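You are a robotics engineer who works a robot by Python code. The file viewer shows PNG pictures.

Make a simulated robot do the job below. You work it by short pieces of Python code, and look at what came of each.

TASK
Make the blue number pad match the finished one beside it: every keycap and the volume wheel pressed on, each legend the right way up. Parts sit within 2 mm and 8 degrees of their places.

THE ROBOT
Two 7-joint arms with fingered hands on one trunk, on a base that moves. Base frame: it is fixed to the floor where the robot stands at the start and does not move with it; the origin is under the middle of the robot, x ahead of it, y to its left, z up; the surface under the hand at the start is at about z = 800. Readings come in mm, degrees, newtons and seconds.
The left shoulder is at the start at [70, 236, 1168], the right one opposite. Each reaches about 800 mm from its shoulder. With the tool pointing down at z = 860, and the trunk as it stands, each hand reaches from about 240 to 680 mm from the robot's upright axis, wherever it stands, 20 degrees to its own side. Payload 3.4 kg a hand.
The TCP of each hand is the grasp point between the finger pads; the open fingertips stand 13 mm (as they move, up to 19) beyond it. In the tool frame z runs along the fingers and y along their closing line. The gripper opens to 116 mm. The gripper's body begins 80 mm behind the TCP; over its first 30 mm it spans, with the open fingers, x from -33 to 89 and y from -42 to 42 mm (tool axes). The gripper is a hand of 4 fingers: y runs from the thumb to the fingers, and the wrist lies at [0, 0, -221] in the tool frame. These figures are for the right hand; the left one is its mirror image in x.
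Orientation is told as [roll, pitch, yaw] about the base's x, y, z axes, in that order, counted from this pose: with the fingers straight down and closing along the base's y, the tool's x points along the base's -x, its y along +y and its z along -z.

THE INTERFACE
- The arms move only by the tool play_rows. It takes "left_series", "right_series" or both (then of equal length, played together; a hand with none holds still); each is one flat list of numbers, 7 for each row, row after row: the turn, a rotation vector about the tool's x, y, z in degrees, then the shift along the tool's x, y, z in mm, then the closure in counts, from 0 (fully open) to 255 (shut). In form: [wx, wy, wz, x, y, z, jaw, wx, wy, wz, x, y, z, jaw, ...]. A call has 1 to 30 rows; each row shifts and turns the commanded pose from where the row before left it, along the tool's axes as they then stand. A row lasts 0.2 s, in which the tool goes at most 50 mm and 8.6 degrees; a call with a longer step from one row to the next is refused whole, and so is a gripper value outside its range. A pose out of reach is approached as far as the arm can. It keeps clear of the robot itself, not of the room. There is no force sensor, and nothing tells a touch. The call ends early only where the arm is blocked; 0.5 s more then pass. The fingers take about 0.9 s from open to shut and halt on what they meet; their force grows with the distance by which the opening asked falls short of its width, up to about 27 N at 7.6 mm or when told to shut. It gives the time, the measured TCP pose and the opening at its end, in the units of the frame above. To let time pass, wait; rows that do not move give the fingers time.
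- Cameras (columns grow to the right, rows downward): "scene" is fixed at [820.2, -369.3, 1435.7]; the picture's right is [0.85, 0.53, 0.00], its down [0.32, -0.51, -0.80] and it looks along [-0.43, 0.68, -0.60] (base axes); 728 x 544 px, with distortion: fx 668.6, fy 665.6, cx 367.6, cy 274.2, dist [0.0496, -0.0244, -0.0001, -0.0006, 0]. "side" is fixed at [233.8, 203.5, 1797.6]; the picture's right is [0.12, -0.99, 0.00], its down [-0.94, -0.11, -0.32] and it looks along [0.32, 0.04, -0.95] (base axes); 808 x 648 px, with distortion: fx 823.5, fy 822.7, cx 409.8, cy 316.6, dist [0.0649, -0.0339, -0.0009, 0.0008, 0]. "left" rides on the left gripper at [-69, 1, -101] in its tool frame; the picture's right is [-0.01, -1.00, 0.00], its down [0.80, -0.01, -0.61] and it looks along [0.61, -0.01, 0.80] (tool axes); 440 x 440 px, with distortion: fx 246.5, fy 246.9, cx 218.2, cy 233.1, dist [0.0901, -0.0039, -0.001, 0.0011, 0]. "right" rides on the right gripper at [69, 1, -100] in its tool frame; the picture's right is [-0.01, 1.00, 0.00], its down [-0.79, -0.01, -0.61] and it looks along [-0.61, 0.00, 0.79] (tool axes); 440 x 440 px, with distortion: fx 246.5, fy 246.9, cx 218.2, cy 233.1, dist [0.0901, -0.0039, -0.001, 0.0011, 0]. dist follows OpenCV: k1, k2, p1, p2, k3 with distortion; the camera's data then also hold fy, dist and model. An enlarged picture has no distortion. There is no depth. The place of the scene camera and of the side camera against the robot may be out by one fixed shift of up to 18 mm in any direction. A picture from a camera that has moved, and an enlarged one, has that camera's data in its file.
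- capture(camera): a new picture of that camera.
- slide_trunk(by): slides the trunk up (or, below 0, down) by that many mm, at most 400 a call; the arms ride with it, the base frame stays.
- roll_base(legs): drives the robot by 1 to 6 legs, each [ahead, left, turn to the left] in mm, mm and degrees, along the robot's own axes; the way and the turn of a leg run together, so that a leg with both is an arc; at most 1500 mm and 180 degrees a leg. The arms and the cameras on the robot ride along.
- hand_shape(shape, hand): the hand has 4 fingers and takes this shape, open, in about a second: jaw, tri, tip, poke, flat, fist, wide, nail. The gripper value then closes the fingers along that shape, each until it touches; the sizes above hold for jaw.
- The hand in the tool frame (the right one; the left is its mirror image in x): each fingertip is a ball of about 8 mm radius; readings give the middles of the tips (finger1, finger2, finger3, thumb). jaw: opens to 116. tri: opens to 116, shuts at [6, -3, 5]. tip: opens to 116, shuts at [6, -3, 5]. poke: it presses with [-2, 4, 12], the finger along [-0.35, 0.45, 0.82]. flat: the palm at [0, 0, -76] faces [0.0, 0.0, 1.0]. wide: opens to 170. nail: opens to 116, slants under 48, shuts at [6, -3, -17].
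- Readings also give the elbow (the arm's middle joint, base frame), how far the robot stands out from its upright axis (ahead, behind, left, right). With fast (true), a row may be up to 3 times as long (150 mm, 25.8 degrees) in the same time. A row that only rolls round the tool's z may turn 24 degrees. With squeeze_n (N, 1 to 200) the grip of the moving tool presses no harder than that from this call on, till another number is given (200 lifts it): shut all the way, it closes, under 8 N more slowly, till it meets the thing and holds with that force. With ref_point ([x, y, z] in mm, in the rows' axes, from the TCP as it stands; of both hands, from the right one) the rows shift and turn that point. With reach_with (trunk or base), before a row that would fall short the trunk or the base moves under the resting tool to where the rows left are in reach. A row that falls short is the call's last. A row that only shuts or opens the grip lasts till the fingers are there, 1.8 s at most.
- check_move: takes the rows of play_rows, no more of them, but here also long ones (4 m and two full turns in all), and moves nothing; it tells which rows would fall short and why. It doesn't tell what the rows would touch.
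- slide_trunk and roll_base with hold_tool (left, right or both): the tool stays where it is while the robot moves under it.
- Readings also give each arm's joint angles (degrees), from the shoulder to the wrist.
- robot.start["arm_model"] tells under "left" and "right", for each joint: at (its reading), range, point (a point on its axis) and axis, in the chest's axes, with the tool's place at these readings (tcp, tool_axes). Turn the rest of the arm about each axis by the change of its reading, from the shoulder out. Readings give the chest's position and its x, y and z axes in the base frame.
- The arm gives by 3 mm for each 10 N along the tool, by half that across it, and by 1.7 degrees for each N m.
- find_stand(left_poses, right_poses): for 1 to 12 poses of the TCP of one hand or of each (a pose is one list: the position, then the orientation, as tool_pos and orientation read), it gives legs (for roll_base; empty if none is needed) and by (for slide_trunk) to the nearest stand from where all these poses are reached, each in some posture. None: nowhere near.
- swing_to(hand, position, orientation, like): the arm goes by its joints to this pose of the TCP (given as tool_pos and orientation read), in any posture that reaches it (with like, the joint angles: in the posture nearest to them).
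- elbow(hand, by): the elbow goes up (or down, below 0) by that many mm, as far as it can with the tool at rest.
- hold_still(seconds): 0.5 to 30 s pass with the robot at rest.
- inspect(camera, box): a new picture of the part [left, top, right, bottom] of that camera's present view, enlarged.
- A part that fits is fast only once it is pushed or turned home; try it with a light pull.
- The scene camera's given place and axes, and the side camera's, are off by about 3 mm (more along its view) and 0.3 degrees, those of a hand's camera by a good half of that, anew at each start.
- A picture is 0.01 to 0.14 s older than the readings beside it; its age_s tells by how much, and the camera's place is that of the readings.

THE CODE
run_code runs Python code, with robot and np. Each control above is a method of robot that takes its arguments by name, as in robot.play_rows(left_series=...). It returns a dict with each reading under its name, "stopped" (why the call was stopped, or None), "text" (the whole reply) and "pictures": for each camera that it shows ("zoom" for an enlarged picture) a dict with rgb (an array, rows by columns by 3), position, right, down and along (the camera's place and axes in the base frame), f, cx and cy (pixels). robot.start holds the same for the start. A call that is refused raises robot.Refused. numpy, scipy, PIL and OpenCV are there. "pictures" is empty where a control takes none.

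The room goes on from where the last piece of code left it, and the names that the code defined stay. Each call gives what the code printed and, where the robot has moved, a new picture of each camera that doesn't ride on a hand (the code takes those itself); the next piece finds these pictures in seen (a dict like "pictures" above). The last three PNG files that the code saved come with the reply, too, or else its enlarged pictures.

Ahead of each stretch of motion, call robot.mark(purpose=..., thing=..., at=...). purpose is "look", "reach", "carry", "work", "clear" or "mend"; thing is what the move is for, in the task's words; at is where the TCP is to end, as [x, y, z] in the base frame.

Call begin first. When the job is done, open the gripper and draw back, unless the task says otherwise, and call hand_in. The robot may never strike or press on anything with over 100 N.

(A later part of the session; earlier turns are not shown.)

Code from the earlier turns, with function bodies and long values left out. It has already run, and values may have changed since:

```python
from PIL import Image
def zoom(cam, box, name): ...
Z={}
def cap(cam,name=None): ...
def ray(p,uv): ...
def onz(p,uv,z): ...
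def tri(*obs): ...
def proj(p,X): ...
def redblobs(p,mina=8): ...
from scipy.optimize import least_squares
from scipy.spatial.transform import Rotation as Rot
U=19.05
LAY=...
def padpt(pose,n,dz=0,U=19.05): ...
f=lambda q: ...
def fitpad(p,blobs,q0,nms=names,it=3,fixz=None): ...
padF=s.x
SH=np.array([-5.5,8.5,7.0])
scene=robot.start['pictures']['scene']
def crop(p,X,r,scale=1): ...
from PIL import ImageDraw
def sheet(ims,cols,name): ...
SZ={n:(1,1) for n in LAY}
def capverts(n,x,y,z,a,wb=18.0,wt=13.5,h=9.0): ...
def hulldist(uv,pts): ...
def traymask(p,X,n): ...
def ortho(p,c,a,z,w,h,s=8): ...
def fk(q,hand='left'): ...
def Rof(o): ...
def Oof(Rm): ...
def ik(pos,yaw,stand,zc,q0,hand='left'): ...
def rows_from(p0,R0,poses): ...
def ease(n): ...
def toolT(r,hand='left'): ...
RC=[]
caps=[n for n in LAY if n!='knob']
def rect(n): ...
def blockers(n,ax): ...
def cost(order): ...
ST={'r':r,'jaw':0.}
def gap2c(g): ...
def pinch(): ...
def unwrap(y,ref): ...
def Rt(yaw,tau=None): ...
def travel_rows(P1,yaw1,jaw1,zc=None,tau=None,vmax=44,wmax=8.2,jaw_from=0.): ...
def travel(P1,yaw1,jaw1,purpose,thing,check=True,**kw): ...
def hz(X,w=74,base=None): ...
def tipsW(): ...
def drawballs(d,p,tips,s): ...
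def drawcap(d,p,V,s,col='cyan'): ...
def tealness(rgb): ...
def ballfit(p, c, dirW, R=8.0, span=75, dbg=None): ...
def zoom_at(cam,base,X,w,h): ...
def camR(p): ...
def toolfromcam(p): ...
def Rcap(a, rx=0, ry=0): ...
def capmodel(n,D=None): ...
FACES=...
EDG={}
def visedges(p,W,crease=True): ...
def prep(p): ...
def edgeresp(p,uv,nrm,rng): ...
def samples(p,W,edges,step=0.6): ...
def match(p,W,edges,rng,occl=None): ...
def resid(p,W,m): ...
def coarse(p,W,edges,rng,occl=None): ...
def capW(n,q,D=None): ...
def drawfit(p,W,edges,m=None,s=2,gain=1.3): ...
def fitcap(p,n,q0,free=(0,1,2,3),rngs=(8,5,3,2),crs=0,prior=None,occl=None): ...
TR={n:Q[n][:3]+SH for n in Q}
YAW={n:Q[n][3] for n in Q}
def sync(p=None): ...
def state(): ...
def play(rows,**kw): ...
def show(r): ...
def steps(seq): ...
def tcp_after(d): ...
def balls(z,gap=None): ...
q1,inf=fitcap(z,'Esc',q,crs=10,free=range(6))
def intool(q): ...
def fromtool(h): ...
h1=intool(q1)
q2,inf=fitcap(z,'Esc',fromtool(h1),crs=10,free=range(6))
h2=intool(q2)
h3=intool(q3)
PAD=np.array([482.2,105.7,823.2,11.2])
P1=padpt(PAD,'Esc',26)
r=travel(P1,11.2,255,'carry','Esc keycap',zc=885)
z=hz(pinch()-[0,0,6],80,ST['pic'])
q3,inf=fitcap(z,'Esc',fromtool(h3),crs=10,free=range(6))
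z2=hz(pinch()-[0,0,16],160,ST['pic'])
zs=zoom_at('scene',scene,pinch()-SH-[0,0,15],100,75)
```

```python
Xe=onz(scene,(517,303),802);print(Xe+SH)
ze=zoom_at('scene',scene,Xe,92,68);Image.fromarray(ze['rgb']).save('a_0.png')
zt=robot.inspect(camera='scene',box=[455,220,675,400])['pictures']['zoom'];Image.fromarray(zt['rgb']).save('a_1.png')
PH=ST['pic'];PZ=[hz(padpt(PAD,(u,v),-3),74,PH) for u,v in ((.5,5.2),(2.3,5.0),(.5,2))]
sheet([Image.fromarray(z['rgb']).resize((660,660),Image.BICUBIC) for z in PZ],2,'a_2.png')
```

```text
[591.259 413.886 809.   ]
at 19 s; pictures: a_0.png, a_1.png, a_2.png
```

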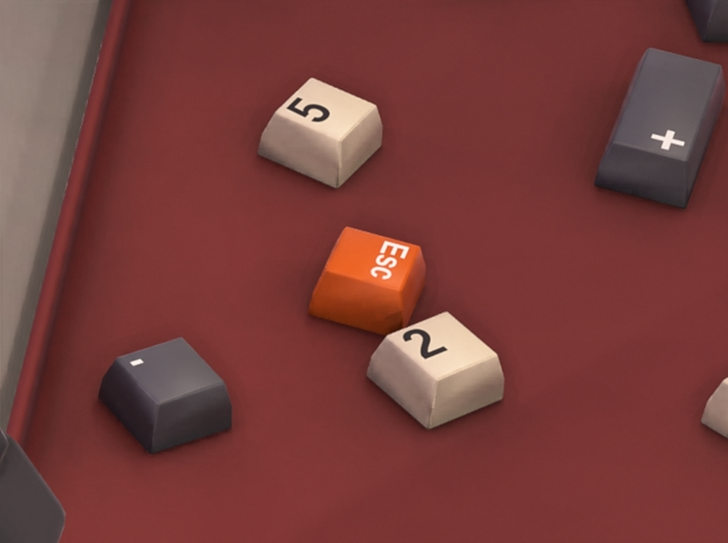

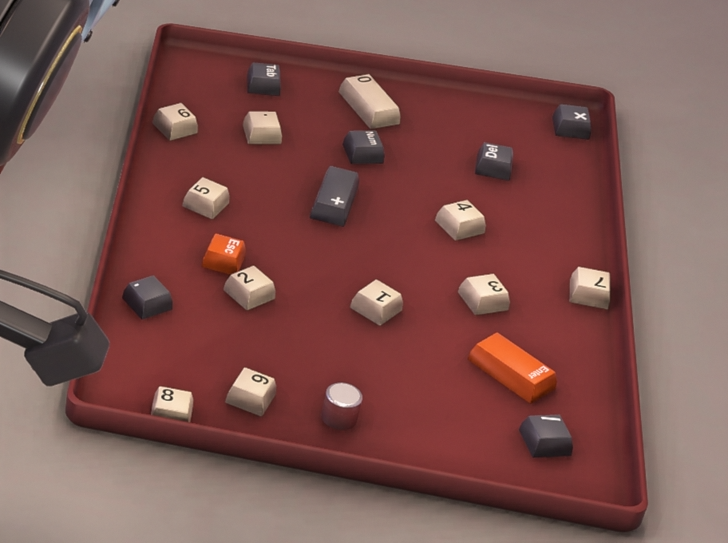

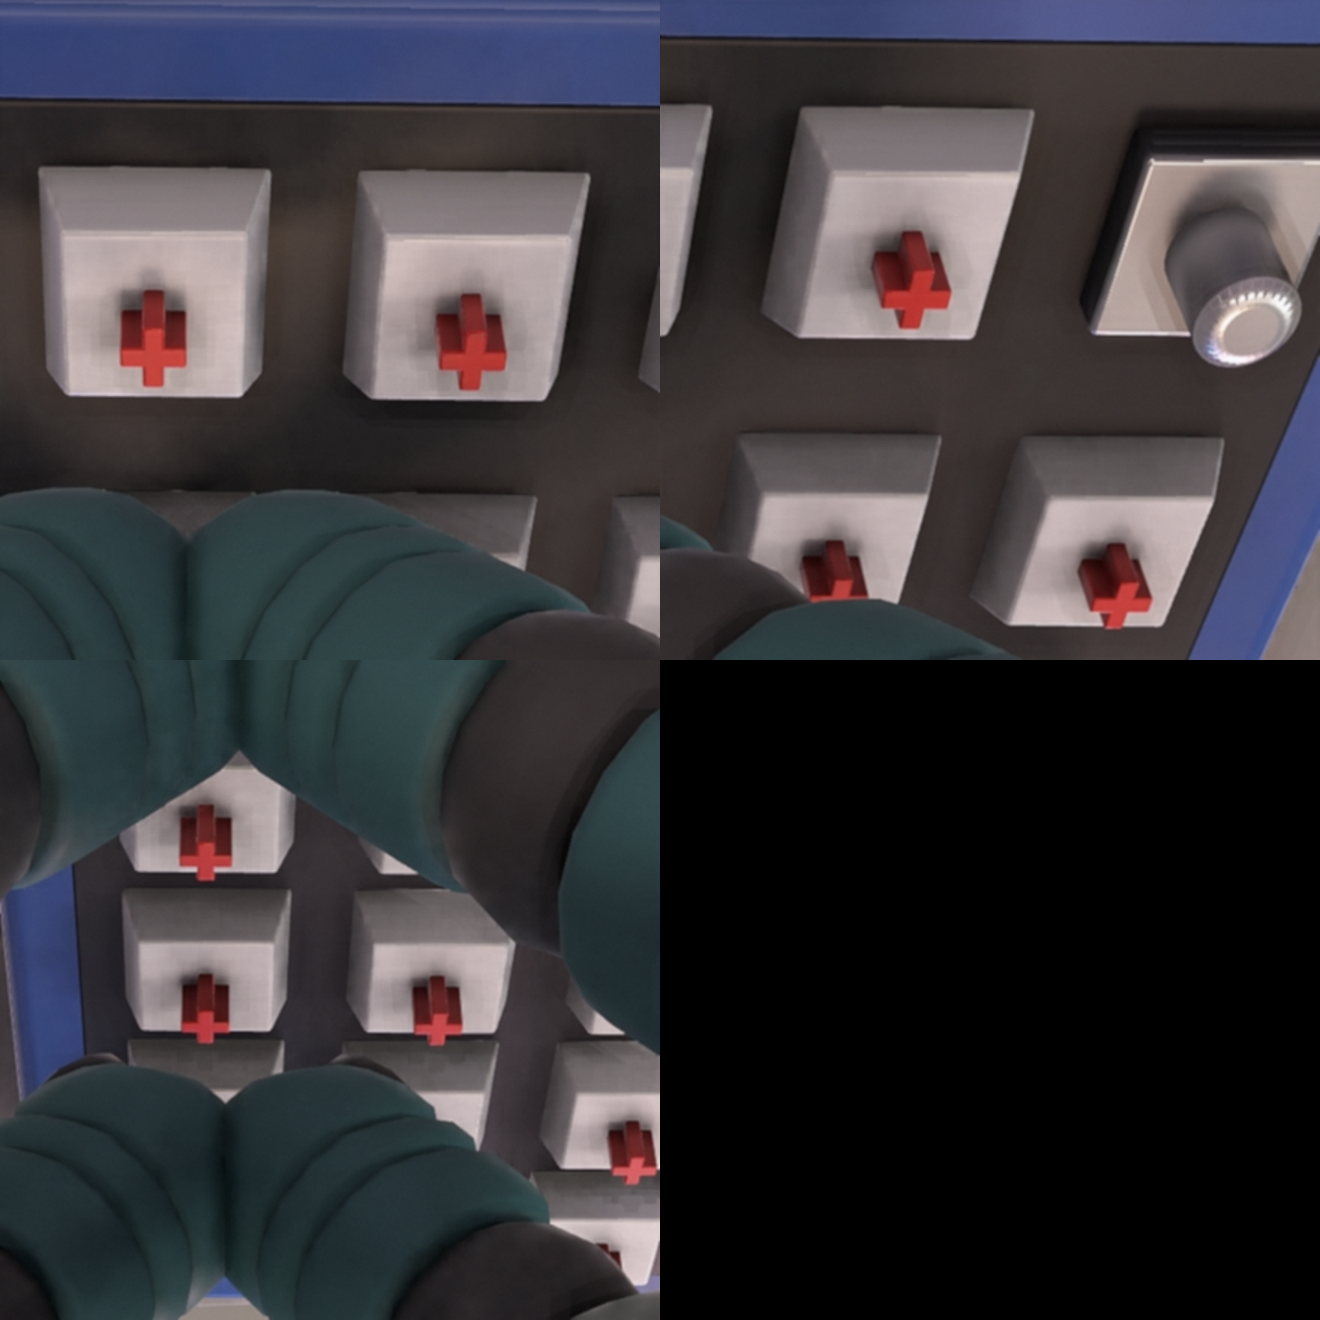

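```python
PD=dict(hb=14.0,ht=11.0,hh=4.5,sl=3.8,pw=80.2,pl=122.,pz=0.0)  # housing base, top, height; stem length; plate width, length
def padR_(pose): return Rcap(pose[3],*(pose[4:6] if len(pose)>4 else (0,0)))
def slot(n):
    u,v=LAY[n];return np.array([(v-2.5)*U,-(u-1.5)*U,0])
def housing(n,PD):
    V=[];mid=(PD['hb']+PD['ht'])/2+.02
    for w,z in ((PD['hb'],-PD['sl']-PD['hh']),(mid,-PD['sl']-PD['hh']/2),(PD['ht'],-PD['sl'])):
        for i,j in ((1,1),(-1,1),(-1,-1),(1,-1)): V.append([i*w/2,j*w/2,z])
    return np.array(V)+slot(n)
def plate(PD): return np.array([[i*PD['pl']/2+.1*U,j*PD['pw']/2,-PD['sl']-PD['hh']+PD['pz']] for i,j in ((1,1),(-1,1),(-1,-1),(1,-1))])
SEAT=6.0   # top of a seated cap above the stem's top
PLACED=[]
def padobjs(PD):
    o=[(n,capmodel(n)+slot(n)+[0,0,SEAT] if n in PLACED else housing(n,PD)) for n in caps]
    return o
def planes(W):
    N=[];Dd=[]
    for F in FACES:
        nr=np.cross(W[F[1]]-W[F[0]],W[F[2]]-W[F[1]]);nr/=np.linalg.norm(nr);N.append(nr);Dd.append(nr@W[F[0]])
    return np.array(N),np.array(Dd)
def hit(o,X,W,grow=0.5):
    N,Dd=planes(W);Dd=Dd+grow;d=X-o;den=d@N.T;num=Dd-N@o
    with np.errstate(divide='ignore',invalid='ignore'): t=num/den
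    t0=np.where(den<0,t,-np.inf).max(1);t1=np.where(den>0,t,np.inf).min(1)
    return (t0<t1)&(t0<1)
def segdist(o,X,a,b):
    out=np.full(len(X),1e9);d=X-o;L=np.linalg.norm(d,axis=1);d=d/L[:,None]
    for t in np.linspace(0,1,12):
        c=a+(b-a)*t-o;s=np.minimum(d@c,L);out=np.minimum(out,np.linalg.norm(c-s[:,None]*d,axis=1))
    return out
def fingerocc(p,X,T=None,tips=None):
    pT,Rm=T or state();tips=tips or ST['r']['left_fingertips'];o=p['position'];m=np.zeros(len(X),bool)
    for t in tips:
        sg=np.sign(t[1]);g=abs(t[1]);tip=np.array([np.sign(t[0])*19,t[1],4.7]);dip=tip+[0,sg*9,-15];pip=np.array([tip[0],sg*(30+.6*g),-38]);mcp=np.array([tip[0],sg*24,-85])
        for a,b,rad in ((tip,dip,9.0),(dip,pip,12),(pip,mcp,15)): m|=segdist(o,X,pT+Rm@a,pT+Rm@b)<rad
    m|=((X-o)@Rm)[:,0]/np.maximum(((X-o)@Rm)[:,2],1e-3)>1.7
    return m
def padmatch(pics,pose,rng,PD,extra=(),fingers=True):
    Rp=padR_(pose);objs=[(n,V@Rp.T+pose[:3]) for n,V in padobjs(PD)];out=[]
    kn=np.array([[i*6.5,j*6.5,z] for z in (-8,-3,10 if 'knob' in PLACED else 3.5) for i,j in ((1,1),(-1,1),(-1,-1),(1,-1))])*([1.3,1.3,1] if 'knob' in PLACED else 1)
    blockers_=objs+[('knob',(kn+slot('knob'))@Rp.T+pose[:3])]+[('x_',W) for W in extra]
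    for pi,p in enumerate(pics):
        H,Wd=p['rgb'].shape[:2]
        for k,(n,W) in enumerate(objs+[('plate',plate(PD)@Rp.T+pose[:3])]):
            uv=proj(p,W)
            if uv[:,0].max()<0 or uv[:,0].min()>Wd or uv[:,1].max()<0 or uv[:,1].min()>H: continue
            def occ(p,X):
                m=fingerocc(p,X) if fingers else np.zeros(len(X),bool)
                for nn,Wb in blockers_:
                    if nn!=n and (n=='plate' or np.linalg.norm(Wb.mean(0)-W.mean(0))<70): m|=hit(p['position'],X,Wb)
                if n not in PLACED and n!='plate':
                    c=(slot(n))@Rp.T+pose[:3];m|=segdist(p['position'],X,c,c-[0,0,3])<2.8
                return m
            E=[(i,(i+1)%4,1.) for i in range(4)] if n=='plate' else visedges(p,W,crease=(n in PLACED))
            try: m=match(p,W,E,rng,occ)
            except IndexError: continue
            if len(m['w'])>3: out.append((pi,k,m))
    return out
def padres(pics,pose,PD,M):
    Rp=padR_(pose);Vs=[V for n,V in padobjs(PD)]+[plate(PD)]
    return np.concatenate([resid(pics[pi],Vs[k]@Rp.T+pose[:3],m) for pi,k,m in M])
def padcoarse(p,pose,rng,**kw):
    M=padmatch([p],pose,rng*1.45,PD,**kw);g=np.arange(-rng,rng+.1,1.);DX,DY=np.meshgrid(g,g);S=np.zeros(DX.shape)
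    for _,_,m in M:
        G=np.minimum(m['G'],14)*m['Wt'][:,None]
        for k in range(len(G)): S+=G[k,np.clip(np.round((DX*m['n'][k,0]+DY*m['n'][k,1]-m['s'][0])*2).astype(int),0,G.shape[1]-1)]
    a=np.unravel_index(S.argmax(),S.shape);H,Wd=p['rgb'].shape[:2];X=onz(p,(Wd/2,H/2),pose[2]-5);dist=(X-p['position'])@p['along']
    return (DX[a]*np.array(p['right'])+DY[a]*np.array(p['down']))*dist/p['f']
def fitpadE(pics,pose,rngs=(6,4,2.5),crs=14,**kw):
    pose=np.array(pose,float)
    if crs: pose[:3]+=padcoarse(pics[0],pose,crs,**kw)
    for rng in rngs:
        M=padmatch(pics,pose,rng,PD,**kw)
        s=least_squares(lambda x:padres(pics,x,PD,M),pose,loss='soft_l1',f_scale=.4,max_nfev=10);pose=s.x
    return pose,dict(rms=float(s.fun.std()),sd=np.sqrt(np.diag(np.linalg.pinv(s.jac.T@s.jac))),n=len(s.fun),M=M)
def drawpad(p,pi,pose,M,s=2,gain=1.3):
    im=Image.fromarray(np.clip(p['rgb']*gain,0,255).astype(np.uint8));im=im.resize((int(im.size[0]*s),int(im.size[1]*s)),Image.BICUBIC);d=ImageDraw.Draw(im)
    Rp=padR_(pose);Vs=[V for n,V in padobjs(PD)]+[plate(PD)]
    for i,k,m in M:
        if i!=pi: continue
        W=Vs[k]@Rp.T+pose[:3]
        for x in (proj(p,W[m['A']]*(1-m['T'])+W[m['B']]*m['T'])+.5)*s: d.ellipse([x[0]-1,x[1]-1,x[0]+1,x[1]+1],fill='cyan')
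    for n in caps:
        if n not in PLACED:
            c=slot(n)@Rp.T+pose[:3]
            for e in (Rp[:,0],Rp[:,1]): d.line([tuple(x) for x in (proj(p,[c-2*e,c+2*e])+.5)*s],fill='yellow')
    return im
import time;t0=time.time()
pose,inf=fitpadE([z2]+PZ,PAD,crs=12);print(pose,inf['rms'],inf['sd'],inf['n'],time.time()-t0)
pics=[z2]+PZ
keys=['hb','ht','hh','pw','pl','pz']
for rng in (5,3,2):
    M=padmatch(pics,pose,rng,PD)
    def g(x): return np.r_[padres(pics,x[:4],dict(PD,**dict(zip(keys,x[4:]))),M),(x[9]-0)*.5]
    s=least_squares(g,np.r_[pose,[PD[k] for k in keys]],loss='soft_l1',f_scale=.4,max_nfev=12);pose=s.x[:4];PD.update(dict(zip(keys,s.x[4:])));print(s.x,s.fun.std())
sheet([drawpad(pics[i],i,pose,M,1.5) for i in range(4)],2,'a_2.png')
```

```text
[482.268 106.626 823.523  11.212] 1.1934808449708076 [0.048 0.027 0.079 0.018] 1235 3.215543031692505
[482.942 106.864 824.324  11.243  13.904  11.221   4.601  78.957 120.898  -0.241] 1.065237560761209
[482.98  106.871 824.371  11.251  13.903  11.215   4.586  78.993 120.815  -0.306] 0.5671400537286991
[482.98  106.872 824.371  11.25   13.905  11.214   4.582  78.989 120.823  -0.303] 0.4331952814303288
at 19 s; pictures: a_2.png
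```

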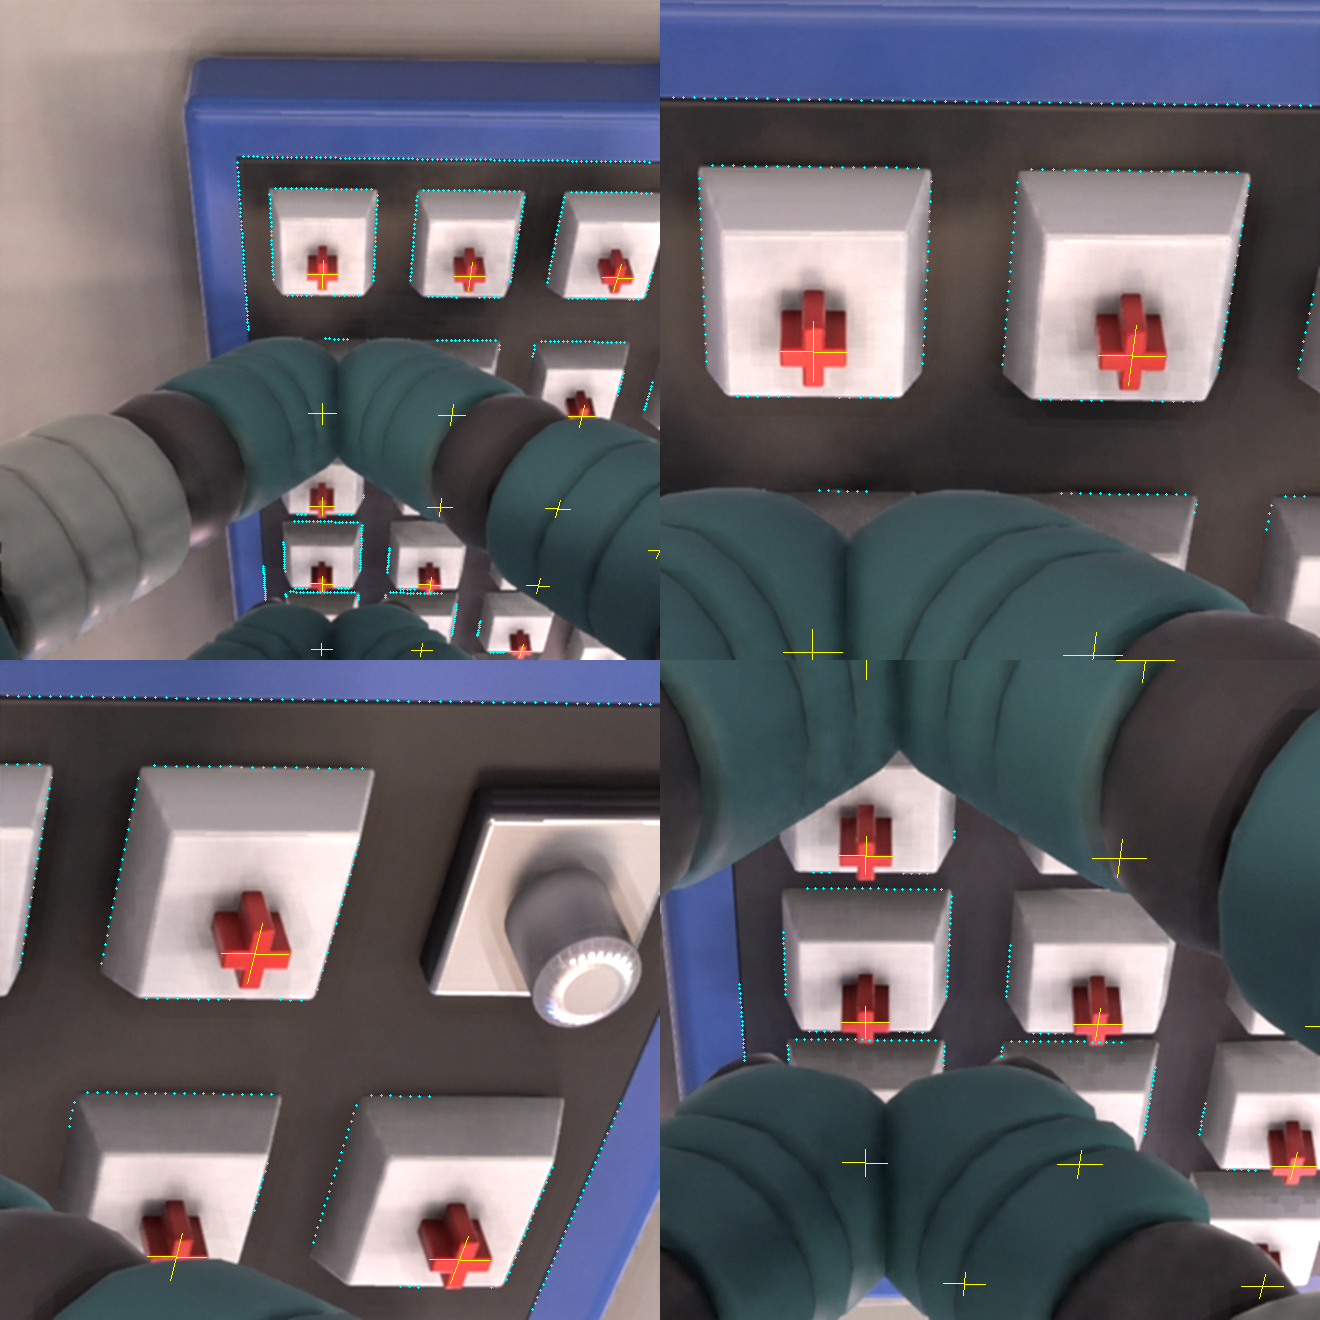

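```python
PAD=pose.copy()
pF,inf=fitpadE([Z['blue'],Z['s_blue']],np.r_[padF[:2],816.5,11.2],rngs=(4,3,2),crs=0,fingers=False);print('blue',pF,inf['rms'],inf['n'])
PLACED=caps+['knob']
a=np.array([701.92,125.19,822.21]);b=np.array([762.71,137.38,822.1])
def padres_nop(pics,x,M): return padres(pics,x,PD,[m for m in M if m[1]<20])
pr=np.array([720,107,816.2,-148.5]);
k=np.array([666.72,107.53]);pr[:2]=k-(Rcap(-148.5)@slot('knob'))[:2]
pics=[Z['ref'],Z['s_ref']]
for rng in (8,5,3,2):
    M=padmatch(pics,pr,rng,PD,fingers=False);s=least_squares(lambda x:padres_nop(pics,x,M),pr,loss='soft_l1',f_scale=.4);pr=s.x;print(pr,s.fun.std())
REF=pr
sheet([drawpad(pics[i],i,pr,M,1).crop((0,0,808,648)) for i in (0,1)],2,'a_1.png')
# plate corners of the finished pad
for uvA,uvB in [((373,553),(62,133)),((643,445),(94,431))]: print('ref plate',tri((Z['ref'],uvA),(Z['s_ref'],uvB)))
print('blue plate z',pF[2]-PD['sl']-PD['hh']+PD['pz'])
PLACED=[]
qe,inf=fitcap(ze,'Esc',np.r_[onz(ze,(372,258),804.75),14],free=(0,1,3),crs=20);print(qe,inf['rms'])
drawfit(ze,capW('Esc',qe),inf['E'],inf['m'],1).save('a_2.png')
TR['Esc']=qe[:3]+SH;YAW['Esc']=qe[3]
for n in TR: print(n,round(float(np.linalg.norm((TR[n]-TR['Esc'])[:2]))),end='; ')
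```

```text
blue [487.622  97.089 816.107  11.262] 0.903444911091361 4180
[ 725.481  108.976  815.671 -149.582] 1.5772695801424392
[ 725.433  108.938  815.655 -149.646] 0.8775252666963469
[ 725.425  108.936  815.661 -149.651] 0.7526035582206124
[ 725.421  108.942  815.677 -149.655] 0.6232432640630504
ref plate (array([652.247, 111.065, 808.561]), [0.33, 0.33])
ref plate (array([691.708,  43.235, 807.859]), [0.11, 0.11])
blue plate z 807.4217514637259
[597.527 406.611 804.599   7.303   0.      0.   ] 0.4951973043961327
x 239; Del 175; Esc 0; 0 169; Num 128; + 81; Tab 163; . 115; 5 46; 4 129; 7 177; 3 125; 1 77; 2 27; - 54; Enter 146; / 177; 8 119; 9 114; 6 99;
at 19 s; pictures: a_1.png, a_2.png
```

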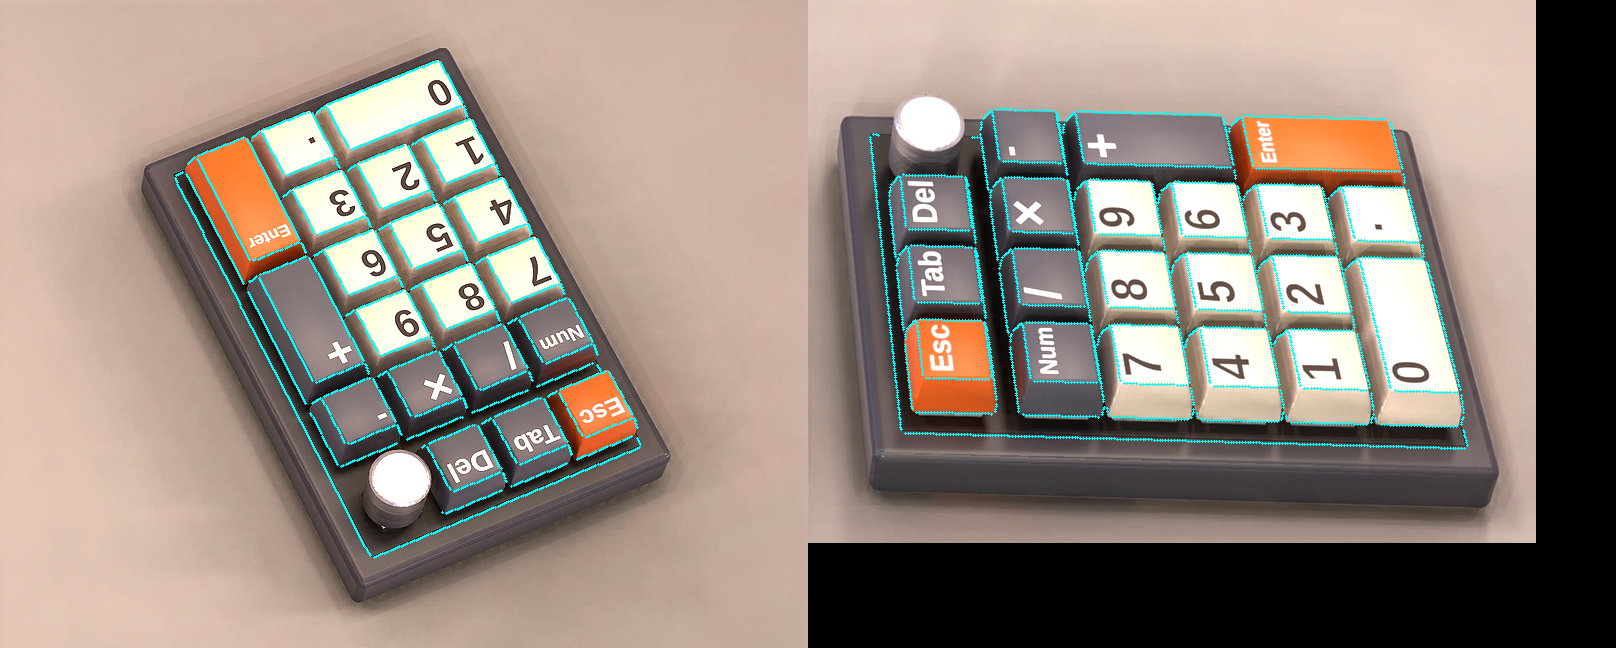

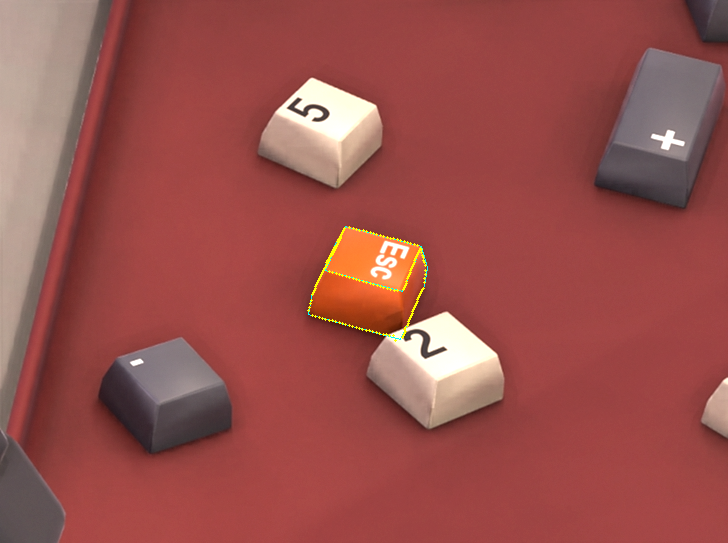

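```python
SEAT=5.3
INTRAY=set(caps)
TR['knob']=np.array([684.9,329.25,809.0])+SH
def polydist(c,W):
    # distance from point to convex cap (sampled surface)
    pts=[]
    for (a,b) in EDG: pts.append(W[a]+(W[b]-W[a])*np.linspace(0,1,25)[:,None])
    N,Dd=planes(W);return max((N@c-Dd).max(),0) if (N@c-Dd>0).sum()<=1 else np.linalg.norm(np.vstack(pts)-c,axis=1).min()
ta=np.radians(15.9);TD=np.array([np.cos(ta),np.sin(ta)]);TL=np.array([-np.sin(ta),np.cos(ta)])
RCs=np.array(RC)[:,:2];print(RCs@TD,RCs@TL)
def rimdist(c,lim):
    d,t=c[:2]@TD,c[:2]@TL;h=min(d-lim[0],lim[1]-d,t-lim[2],lim[3]-t)
    if h<0: h=max(-h-2.5,0)
    return np.hypot(h,max(c[2]-813.2,0))
Image.fromarray(ortho(Z['tray'],(652,452),15.9,806.0,380,300,3.5)).save('a_0.png')
print((np.array([652,452])+SH[:2])@TD,(np.array([652,452])+SH[:2])@TL)
```

```text
[870.352 626.826 625.962 871.745] [103.439 102.7   429.68  431.617]
747.9239768314303 265.7672381627542
at 19 s; pictures: a_0.png
```

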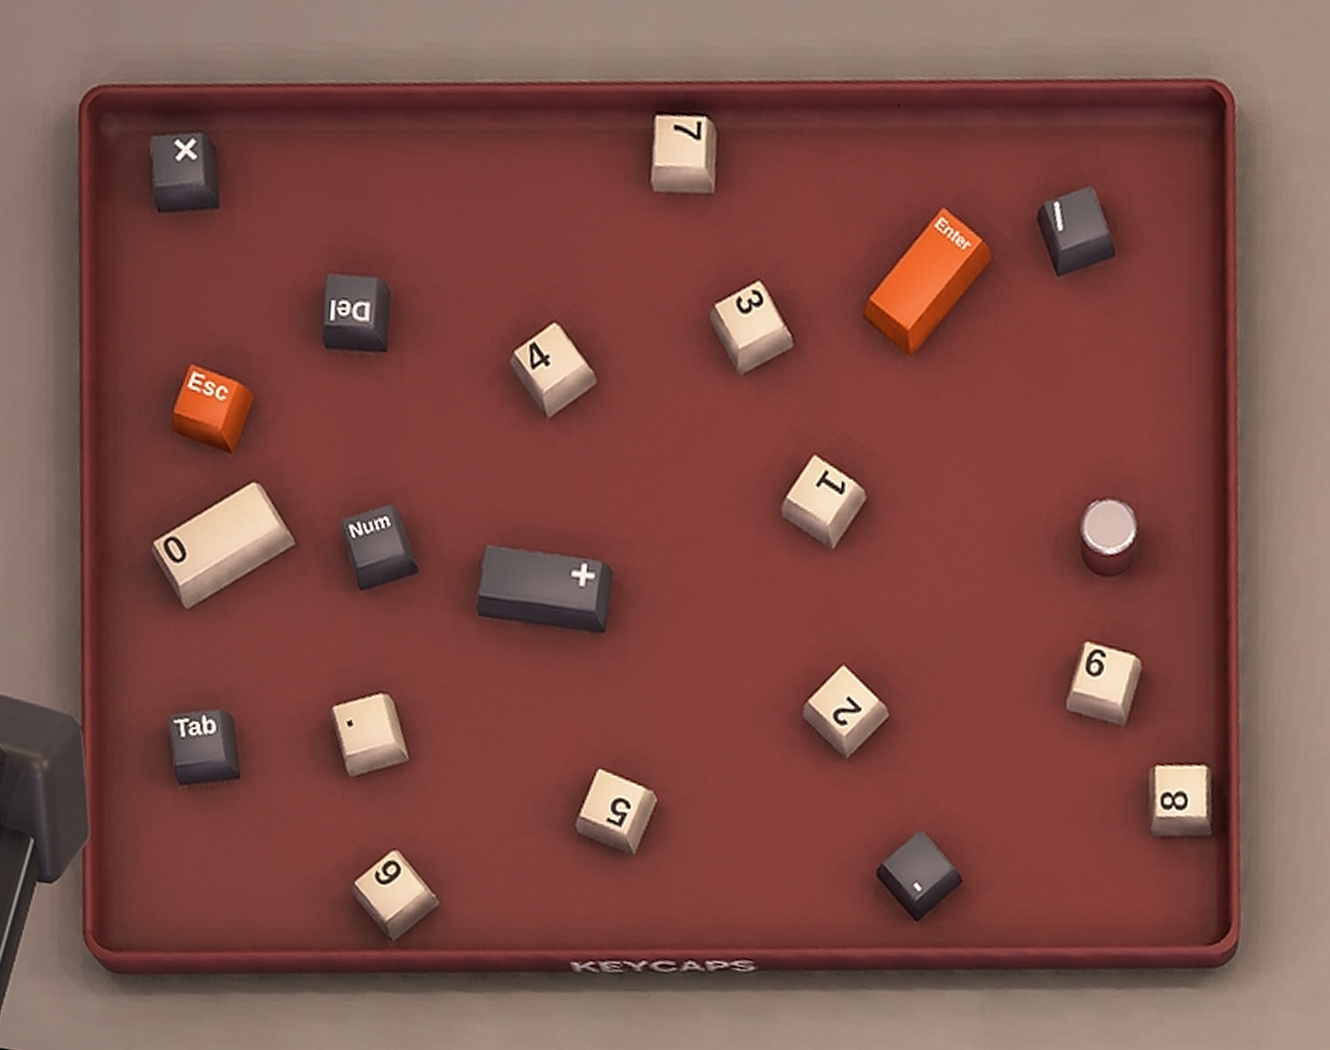

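```python
LIM=(628,871,105.5,429)
def clearance(n,yaw,gap=20.,dl=0.5,tau=None,who=False):
    Rm=Rt(yaw,tau);P=TR[n]+[0,0,dl];out=[]
    for x,gs in ((0,[gap/2+8]),(38,[gap/2+8,13,8])):
        best=(99,'')
        for g in gs:
          for sg in (1,-1):
            for off,rad in (([0,0,0],8),([0,sg*4.5,-8],8.5),([4,sg*4.7,8],1),([-4,sg*4.7,8],1)):
                c=P+Rm@(np.array([x,sg*g,0.])+off)
                best=min(best,(rimdist(c,LIM)-rad,'rim'))
                for m in INTRAY:
                    if m!=n and np.linalg.norm(TR[m]-c)<45: best=min(best,(polydist(c,capW(m,np.r_[TR[m],YAW[m]]))-rad,m))
                if n!='knob' and 'knob' not in PLACED:
                    v=c-TR['knob'];best=min(best,(np.hypot(max(np.hypot(*v[:2])-8,0),max(v[2],0))-rad,'knob'))
        out.append((round(float(best[0]),1),best[1]))
    return out
for n in caps:
    print(n,round(YAW[n]),[(k,round((YAW[n]+90*k+85)%360-85),*clearance(n,YAW[n]+90*k)) for k in (-1,0,1,2)])
```

```text
Esc 7 [(-1, -83, (1.4, '2'), (0.5, '5')), (0, 7, (0.3, '2'), (8.8, 'rim')), (1, 97, (1.4, '2'), (2.5, '-')), (2, 187, (-0.2, '2'), (5.2, '2'))]
Tab 22 [(-1, -68, (13.9, '0'), (-0.8, 'rim')), (0, 22, (0.8, 'rim'), (9.8, 'rim')), (1, 112, (13.9, '0'), (3.1, '.')), (2, 202, (1.2, 'rim'), (1.7, 'rim'))]
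Del 193 [(-1, 103, (28.2, 'rim'), (5.1, '4')), (0, 193, (19.5, '4'), (14.0, 'rim')), (1, -77, (28.5, 'rim'), (8.3, 'x')), (2, 13, (21.1, '4'), (10.1, '0'))]
Num 33 [(-1, -57, (14.7, '+'), (0.4, '0')), (0, 33, (3.7, '0'), (2.6, '.')), (1, 123, (15.1, '+'), (0.4, '+')), (2, 213, (2.9, '0'), (9.9, '0'))]
/ 35 [(-1, -55, (6.2, 'rim'), (0.6, 'Enter')), (0, 35, (1.0, 'Enter'), (6.4, 'rim')), (1, 125, (7.5, 'rim'), (1.0, 'rim')), (2, 215, (1.3, 'Enter'), (-0.9, 'rim'))]
x -70 [(-1, 200, (-2.1, 'rim'), (9.0, 'rim')), (0, -70, (-7.7, 'rim'), (4.5, 'rim')), (1, 20, (-2.1, 'rim'), (2.8, 'rim')), (2, 110, (-7.7, 'rim'), (-0.9, 'rim'))]
- 147 [(-1, 57, (2.6, 'rim'), (0.8, 'rim')), (0, 147, (-0.4, 'rim'), (20.3, '8')), (1, 237, (0.9, 'rim'), (2.5, '2')), (2, -33, (0.9, 'rim'), (2.0, 'rim'))]
7 -76 [(-1, 194, (4.4, 'rim'), (14.5, 'rim')), (0, -76, (-5.5, 'rim'), (-0.9, 'rim')), (1, 14, (3.7, 'rim'), (2.6, '3')), (2, 104, (-5.5, 'rim'), (0.1, 'rim'))]
8 107 [(-1, 17, (-5.2, 'rim'), (-0.9, 'rim')), (0, 107, (4.5, 'rim'), (15.0, 'rim')), (1, 197, (-5.2, 'rim'), (-0.6, 'rim')), (2, -73, (3.9, 'rim'), (6.4, '6'))]
9 -35 [(-1, 235, (-2.2, 'rim'), (0.5, '.')), (0, -35, (-4.7, 'rim'), (0.7, 'rim')), (1, 55, (-2.2, 'rim'), (-1.0, 'rim')), (2, 145, (-4.7, 'rim'), (9.9, '.'))]
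+ -82 [(-1, 188, (10.6, 'Num'), (10.9, '4')), (0, -82, (23.6, '4'), (3.1, 'Num')), (1, 8, (10.2, 'Num'), (8.6, '5')), (2, 98, (22.8, '4'), (22.2, 'Esc'))]
4 52 [(-1, -38, (29.1, 'Del'), (10.3, '+')), (0, 52, (22.6, '3'), (8.6, '+')), (1, 142, (27.2, 'Del'), (3.9, '3')), (2, 232, (20.6, '3'), (6.1, 'Del'))]
5 173 [(-1, 83, (13.8, 'rim'), (0.7, 'Esc')), (0, 173, (13.3, 'Esc'), (3.0, 'Esc')), (1, 263, (12.3, 'rim'), (16.5, '9')), (2, -7, (13.2, 'Esc'), (-0.7, 'rim'))]
6 0 [(-1, 270, (4.4, 'knob'), (16.4, '2')), (0, 0, (5.9, 'rim'), (2.1, '8')), (1, 90, (2.5, 'knob'), (-0.5, 'rim')), (2, 180, (6.9, 'rim'), (-1.5, 'knob'))]
1 -108 [(-1, 162, (21.3, '3'), (9.6, 'Enter')), (0, 252, (26.9, '2'), (2.7, '3')), (1, -18, (19.3, '3'), (8.8, '2')), (2, 72, (26.9, '3'), (14.5, '2'))]
2 152 [(-1, 62, (-5.8, 'Esc'), (2.8, '-')), (0, 152, (12.8, 'Esc'), (14.5, '1')), (1, 242, (-5.8, 'Esc'), (8.8, '1')), (2, -28, (12.8, 'Esc'), (2.6, 'Esc'))]
3 -46 [(-1, 224, (7.7, 'Enter'), (4.2, '7')), (0, -46, (14.7, '1'), (5.6, '4')), (1, 44, (8.4, 'Enter'), (5.7, '1')), (2, 134, (14.3, '1'), (0.6, 'Enter'))]
Enter -23 [(-1, 247, (11.3, '/'), (4.4, 'rim')), (0, -23, (19.3, '/'), (2.0, '3')), (1, 67, (13.1, '/'), (9.1, '/')), (2, 157, (19.8, '/'), (0.6, '/'))]
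0 47 [(-1, -43, (17.1, 'rim'), (-0.9, 'rim')), (0, 47, (7.5, 'rim'), (3.6, 'Tab')), (1, 137, (14.1, 'rim'), (0.8, 'Num')), (2, 227, (9.5, 'rim'), (-0.9, 'rim'))]
. 31 [(-1, -59, (8.3, '9'), (2.8, 'Tab')), (0, 31, (11.3, 'Tab'), (2.7, '9')), (1, 121, (8.0, '9'), (3.8, '+')), (2, 211, (11.9, 'Tab'), (2.8, 'Num'))]
at 19 s; pictures: none, as the robot has not moved
```

```python
TAU=18.
TOFF=np.array([0.4,0.4,0.6])
def approach(n,yaw,gap=20.,purpose='reach',zc=880,h=20):
    P1=TR[n]+TOFF+[0,0,h]
    travel(P1,yaw,gap2c(gap+.5),purpose,thing(n),zc=zc)
    return seecap(n,np.r_[TR[n]+TOFF,YAW[n]],crs=30)
def thing(n): return 'volume wheel' if n=='knob' else f'keycap {n}'
def seecap(n,q0,crs=15,free=(0,1,2,3),prior=None,save='a_1.png'):
    w=80 if n not in SZ or SZ[n]==(1,1) else 120
    z=hz(np.array(q0[:3])-[0,0,4],w,ST['pic']);q,inf=fitcap(z,n,q0,crs=crs,free=free,prior=prior,occl=fingerocc2)
    yaw=Oof(state()[1])[2];e=(q[3]-yaw+45)%90-45
    print(' see',n,q.round(2),'rms %.2f'%inf['rms'],'n',inf['n'],'sd',inf['sd'].round(2),'pinch-cap',(pinch()-q[:3]).round(2),'dyaw %.1f'%e)
    if save: drawfit(z,capW(n,q),inf['E'],inf['m'],1.5).save(save)
    ST['q']=q;ST['z']=z;return q,inf
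def fingerocc2(p,X):
    pT,Rm=state();o=p['position'];m=np.zeros(len(X),bool)
    for t in ST['r']['left_fingertips']:
        if t[0]>0: continue
        sg=np.sign(t[1]);tip=np.array([-19,t[1]+sg*.5,4.7]);dip=tip+[0,sg*9,-15]
        m|=segdist(o,X,pT+Rm@tip,pT+Rm@dip)<8.6
    return m
q,inf=approach('Esc',YAW['Esc']+90,purpose='mend')
```

```text
t 22.5 pinch [590.85 414.94 830.12] read [592.7 415.2 831.7] ori [ 0.27 17.92 97.24] gap 21.2 q [ 28 102 -57 118 -76  50  33] 
 see Esc [591.67 414.62 811.15   7.37   0.     0.  ] rms 0.37 n 184 sd [0.02 0.08 0.12 0.12] pinch-cap [-0.82  0.32 18.97] dyaw 0.1
at 22 s; pictures: scene, side, a_1.png
```

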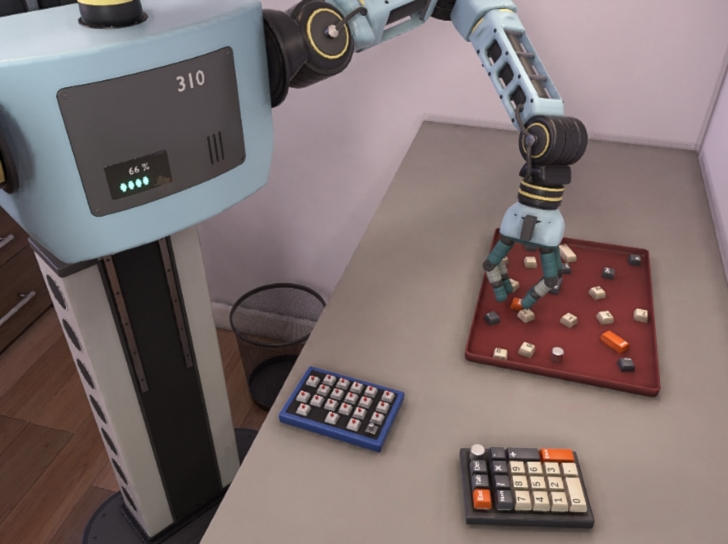

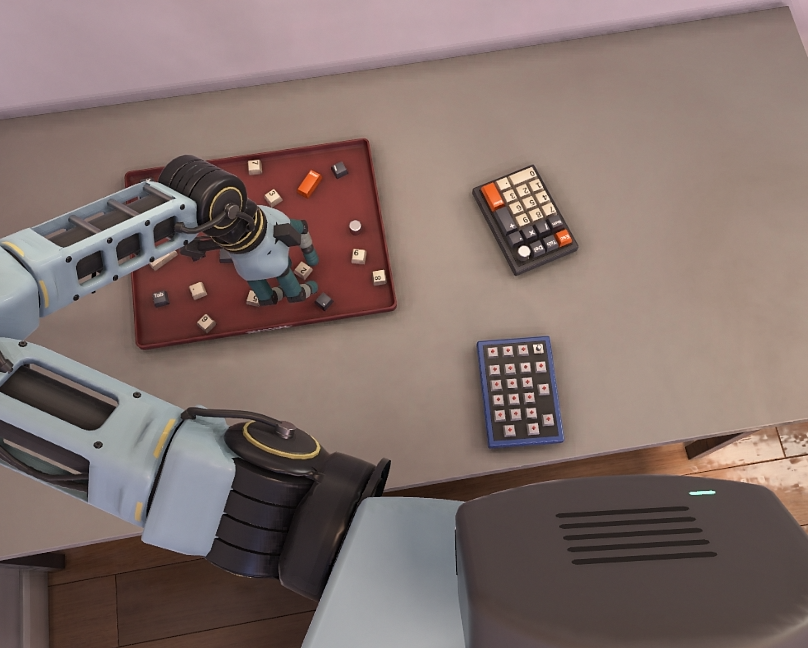

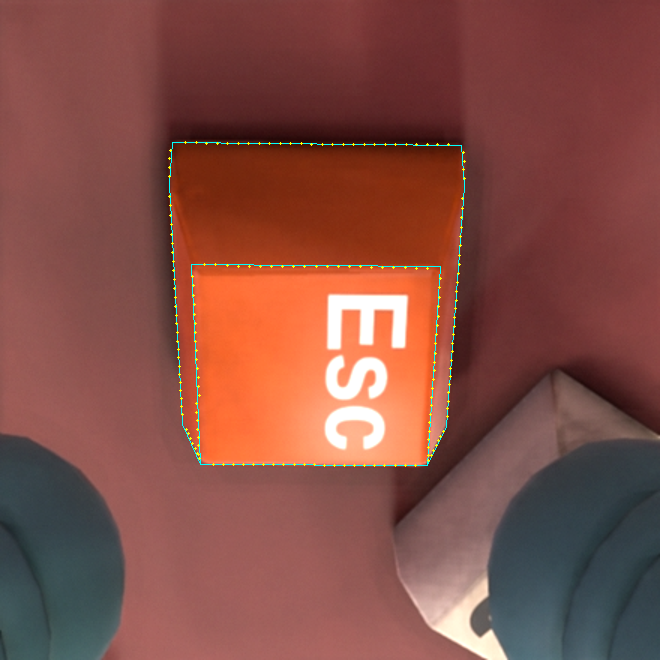

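```python
def grasp(n,q,dl=0.3,sq=4,off=(0,0,0),purpose='reach'):
    yaw=Oof(state()[1])[2];e=(q[3]-yaw+45)%90-45 if n!='knob' else 0
    d=np.array(q[:3])+[0,0,dl]+off-pinch()
    robot.mark(purpose=purpose,thing=thing(n),at=tcp_after(d))
    r=play(steps([([d[0]*.7,d[1]*.7,d[2]*.45],e*.7,None),([d[0]*.3,d[1]*.3,d[2]*.42],e*.3,None),([0,0,d[2]*.13],0,None),([0,0,0],0,None),([0,0,0],0,255)]),squeeze_n=sq)
    return r
TILTP=np.array([0,0,0,0,.3,.3])
r=grasp('Esc',q,purpose='mend')
q1,inf=seecap('Esc',q,crs=20,free=range(6),prior=TILTP);h1=intool(q1);print(h1[0],balls(ST['z'],14),r['left_fingertips'])
zs=zoom_at('scene',scene,pinch()-SH,60,45);Image.fromarray(zs['rgb']).save('a_0.png')
robot.mark(purpose='carry',thing='keycap Esc',at=tcp_after([0,0,18]))
r=play(steps([([0,0,6],0,None),([0,0,12],0,None)]))
q2,inf=seecap('Esc',fromtool(h1),crs=15,free=range(6),prior=TILTP,save='a_2.png');h2=intool(q2);print(h2[0],balls(ST['z'],13),r['left_fingertips'])
```

```text
t 24.2 pinch [591.23 414.5  812.96] read [592.6 412.6 813.1] ori [ 0.33 17.87 97.25] gap 10.7 q [ 27 100 -57 117 -78  48  33] 
 see Esc [592.05 415.57 811.95   7.57   0.82   0.17] rms 0.36 n 131 sd [0.03 0.09 0.12 0.29 0.34 0.41] pinch-cap [-0.81 -1.07  1.01] dyaw 0.3
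[-20.222  -0.945   5.664] [[-19.11   13.932   5.195]
 [-19.208 -15.677   4.998]] [[-19.2, 14.3, 5.7], [19.4, 9.8, 5.9], [18.8, -10.0, 5.1], [-19.3, -15.7, 5.3]]
t 25.2 pinch [593.27 414.37 828.9 ] read [592.7 414.1 830.5] ori [ 0.24 17.9  97.21] gap 8.4 q [ 28 102 -56 118 -76  50  33] 
 see Esc [594.01 415.15 826.96   7.69   1.21  -1.05] rms 0.35 n 109 sd [0.04 0.1  0.13 0.36 0.34 0.48] pinch-cap [-0.75 -0.78  1.94] dyaw 0.5
[-20.243  -0.845   6.637] [[-18.896  13.01    5.144]
 [-18.815 -14.432   4.924]] [[-19.0, 13.5, 6.1], [19.2, 7.0, 4.0], [19.2, -7.2, 3.6], [-18.8, -14.3, 3.4]]
at 25 s; pictures: scene, side, a_1.png, a_0.png, a_2.png
```

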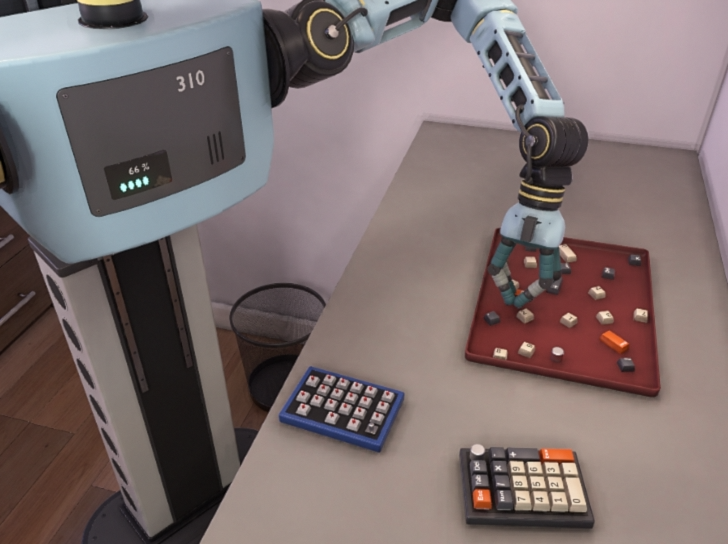

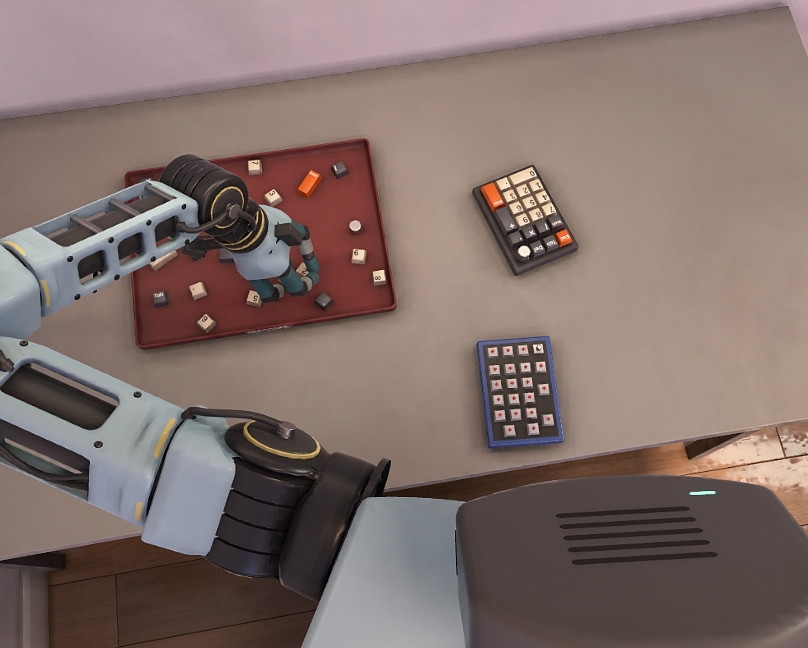

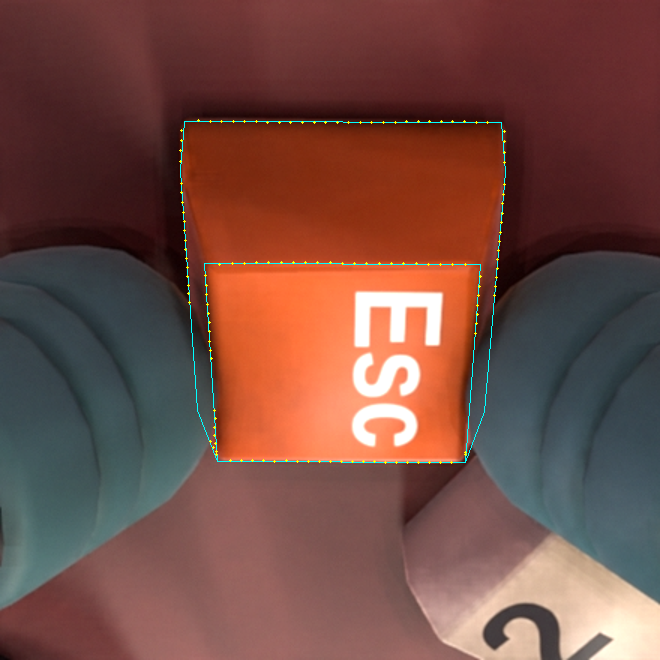

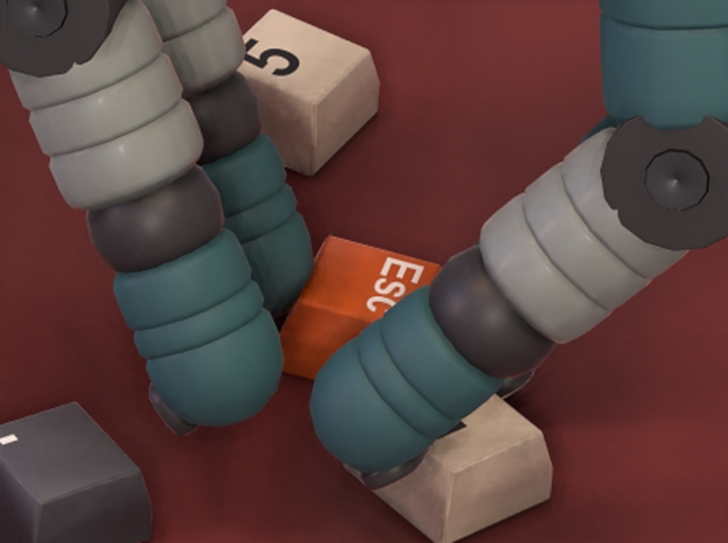

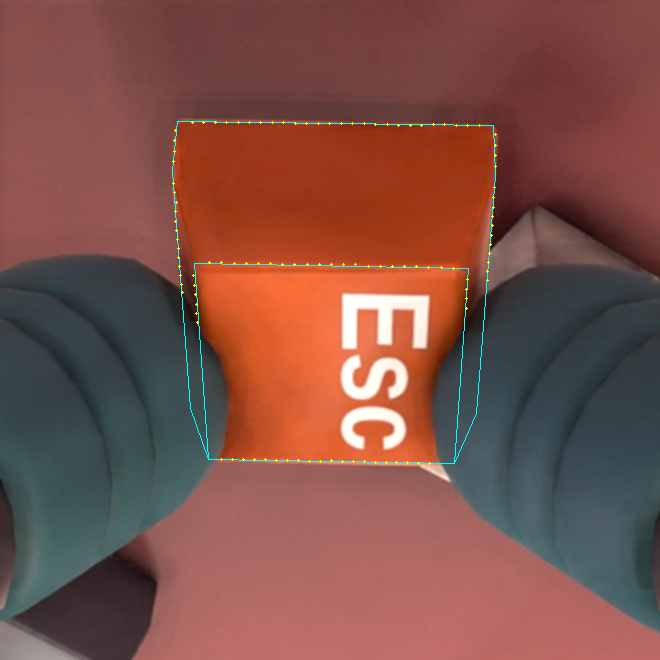

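```python
r=play(steps([([0,0,6],0,gap2c(11.5)),([0,0,6],0,gap2c(11.5)),([0,0,3],0,gap2c(11.5))]))
q3,inf=seecap('Esc',fromtool(h2),crs=15,free=range(6),prior=TILTP,save='a_2.png');h3=intool(q3);print(h3[0],balls(ST['z'],12),r['left_fingertips'])
```

```text
t 26.2 pinch [592.46 412.86 845.63] read [594.4 412.7 845.8] ori [ 0.26 17.78 97.25] gap 10.8 q [ 29 103 -55 119 -75  52  33] 
 see Esc [592.89 413.48 843.39   7.85   0.86  -1.44] rms 0.43 n 159 sd [0.03 0.09 0.12 0.26 0.35 0.36] pinch-cap [-0.44 -0.63  2.24] dyaw 0.6
[-20.224  -0.52    6.961] [[-19.093  14.643   4.957]
 [-18.825 -13.872   4.936]] [[-19.4, 14.7, 4.9], [19.0, 7.9, 3.4], [19.0, -8.0, 3.8], [-19.0, -16.7, 3.7]]
at 26 s; pictures: scene, side, a_2.png
```

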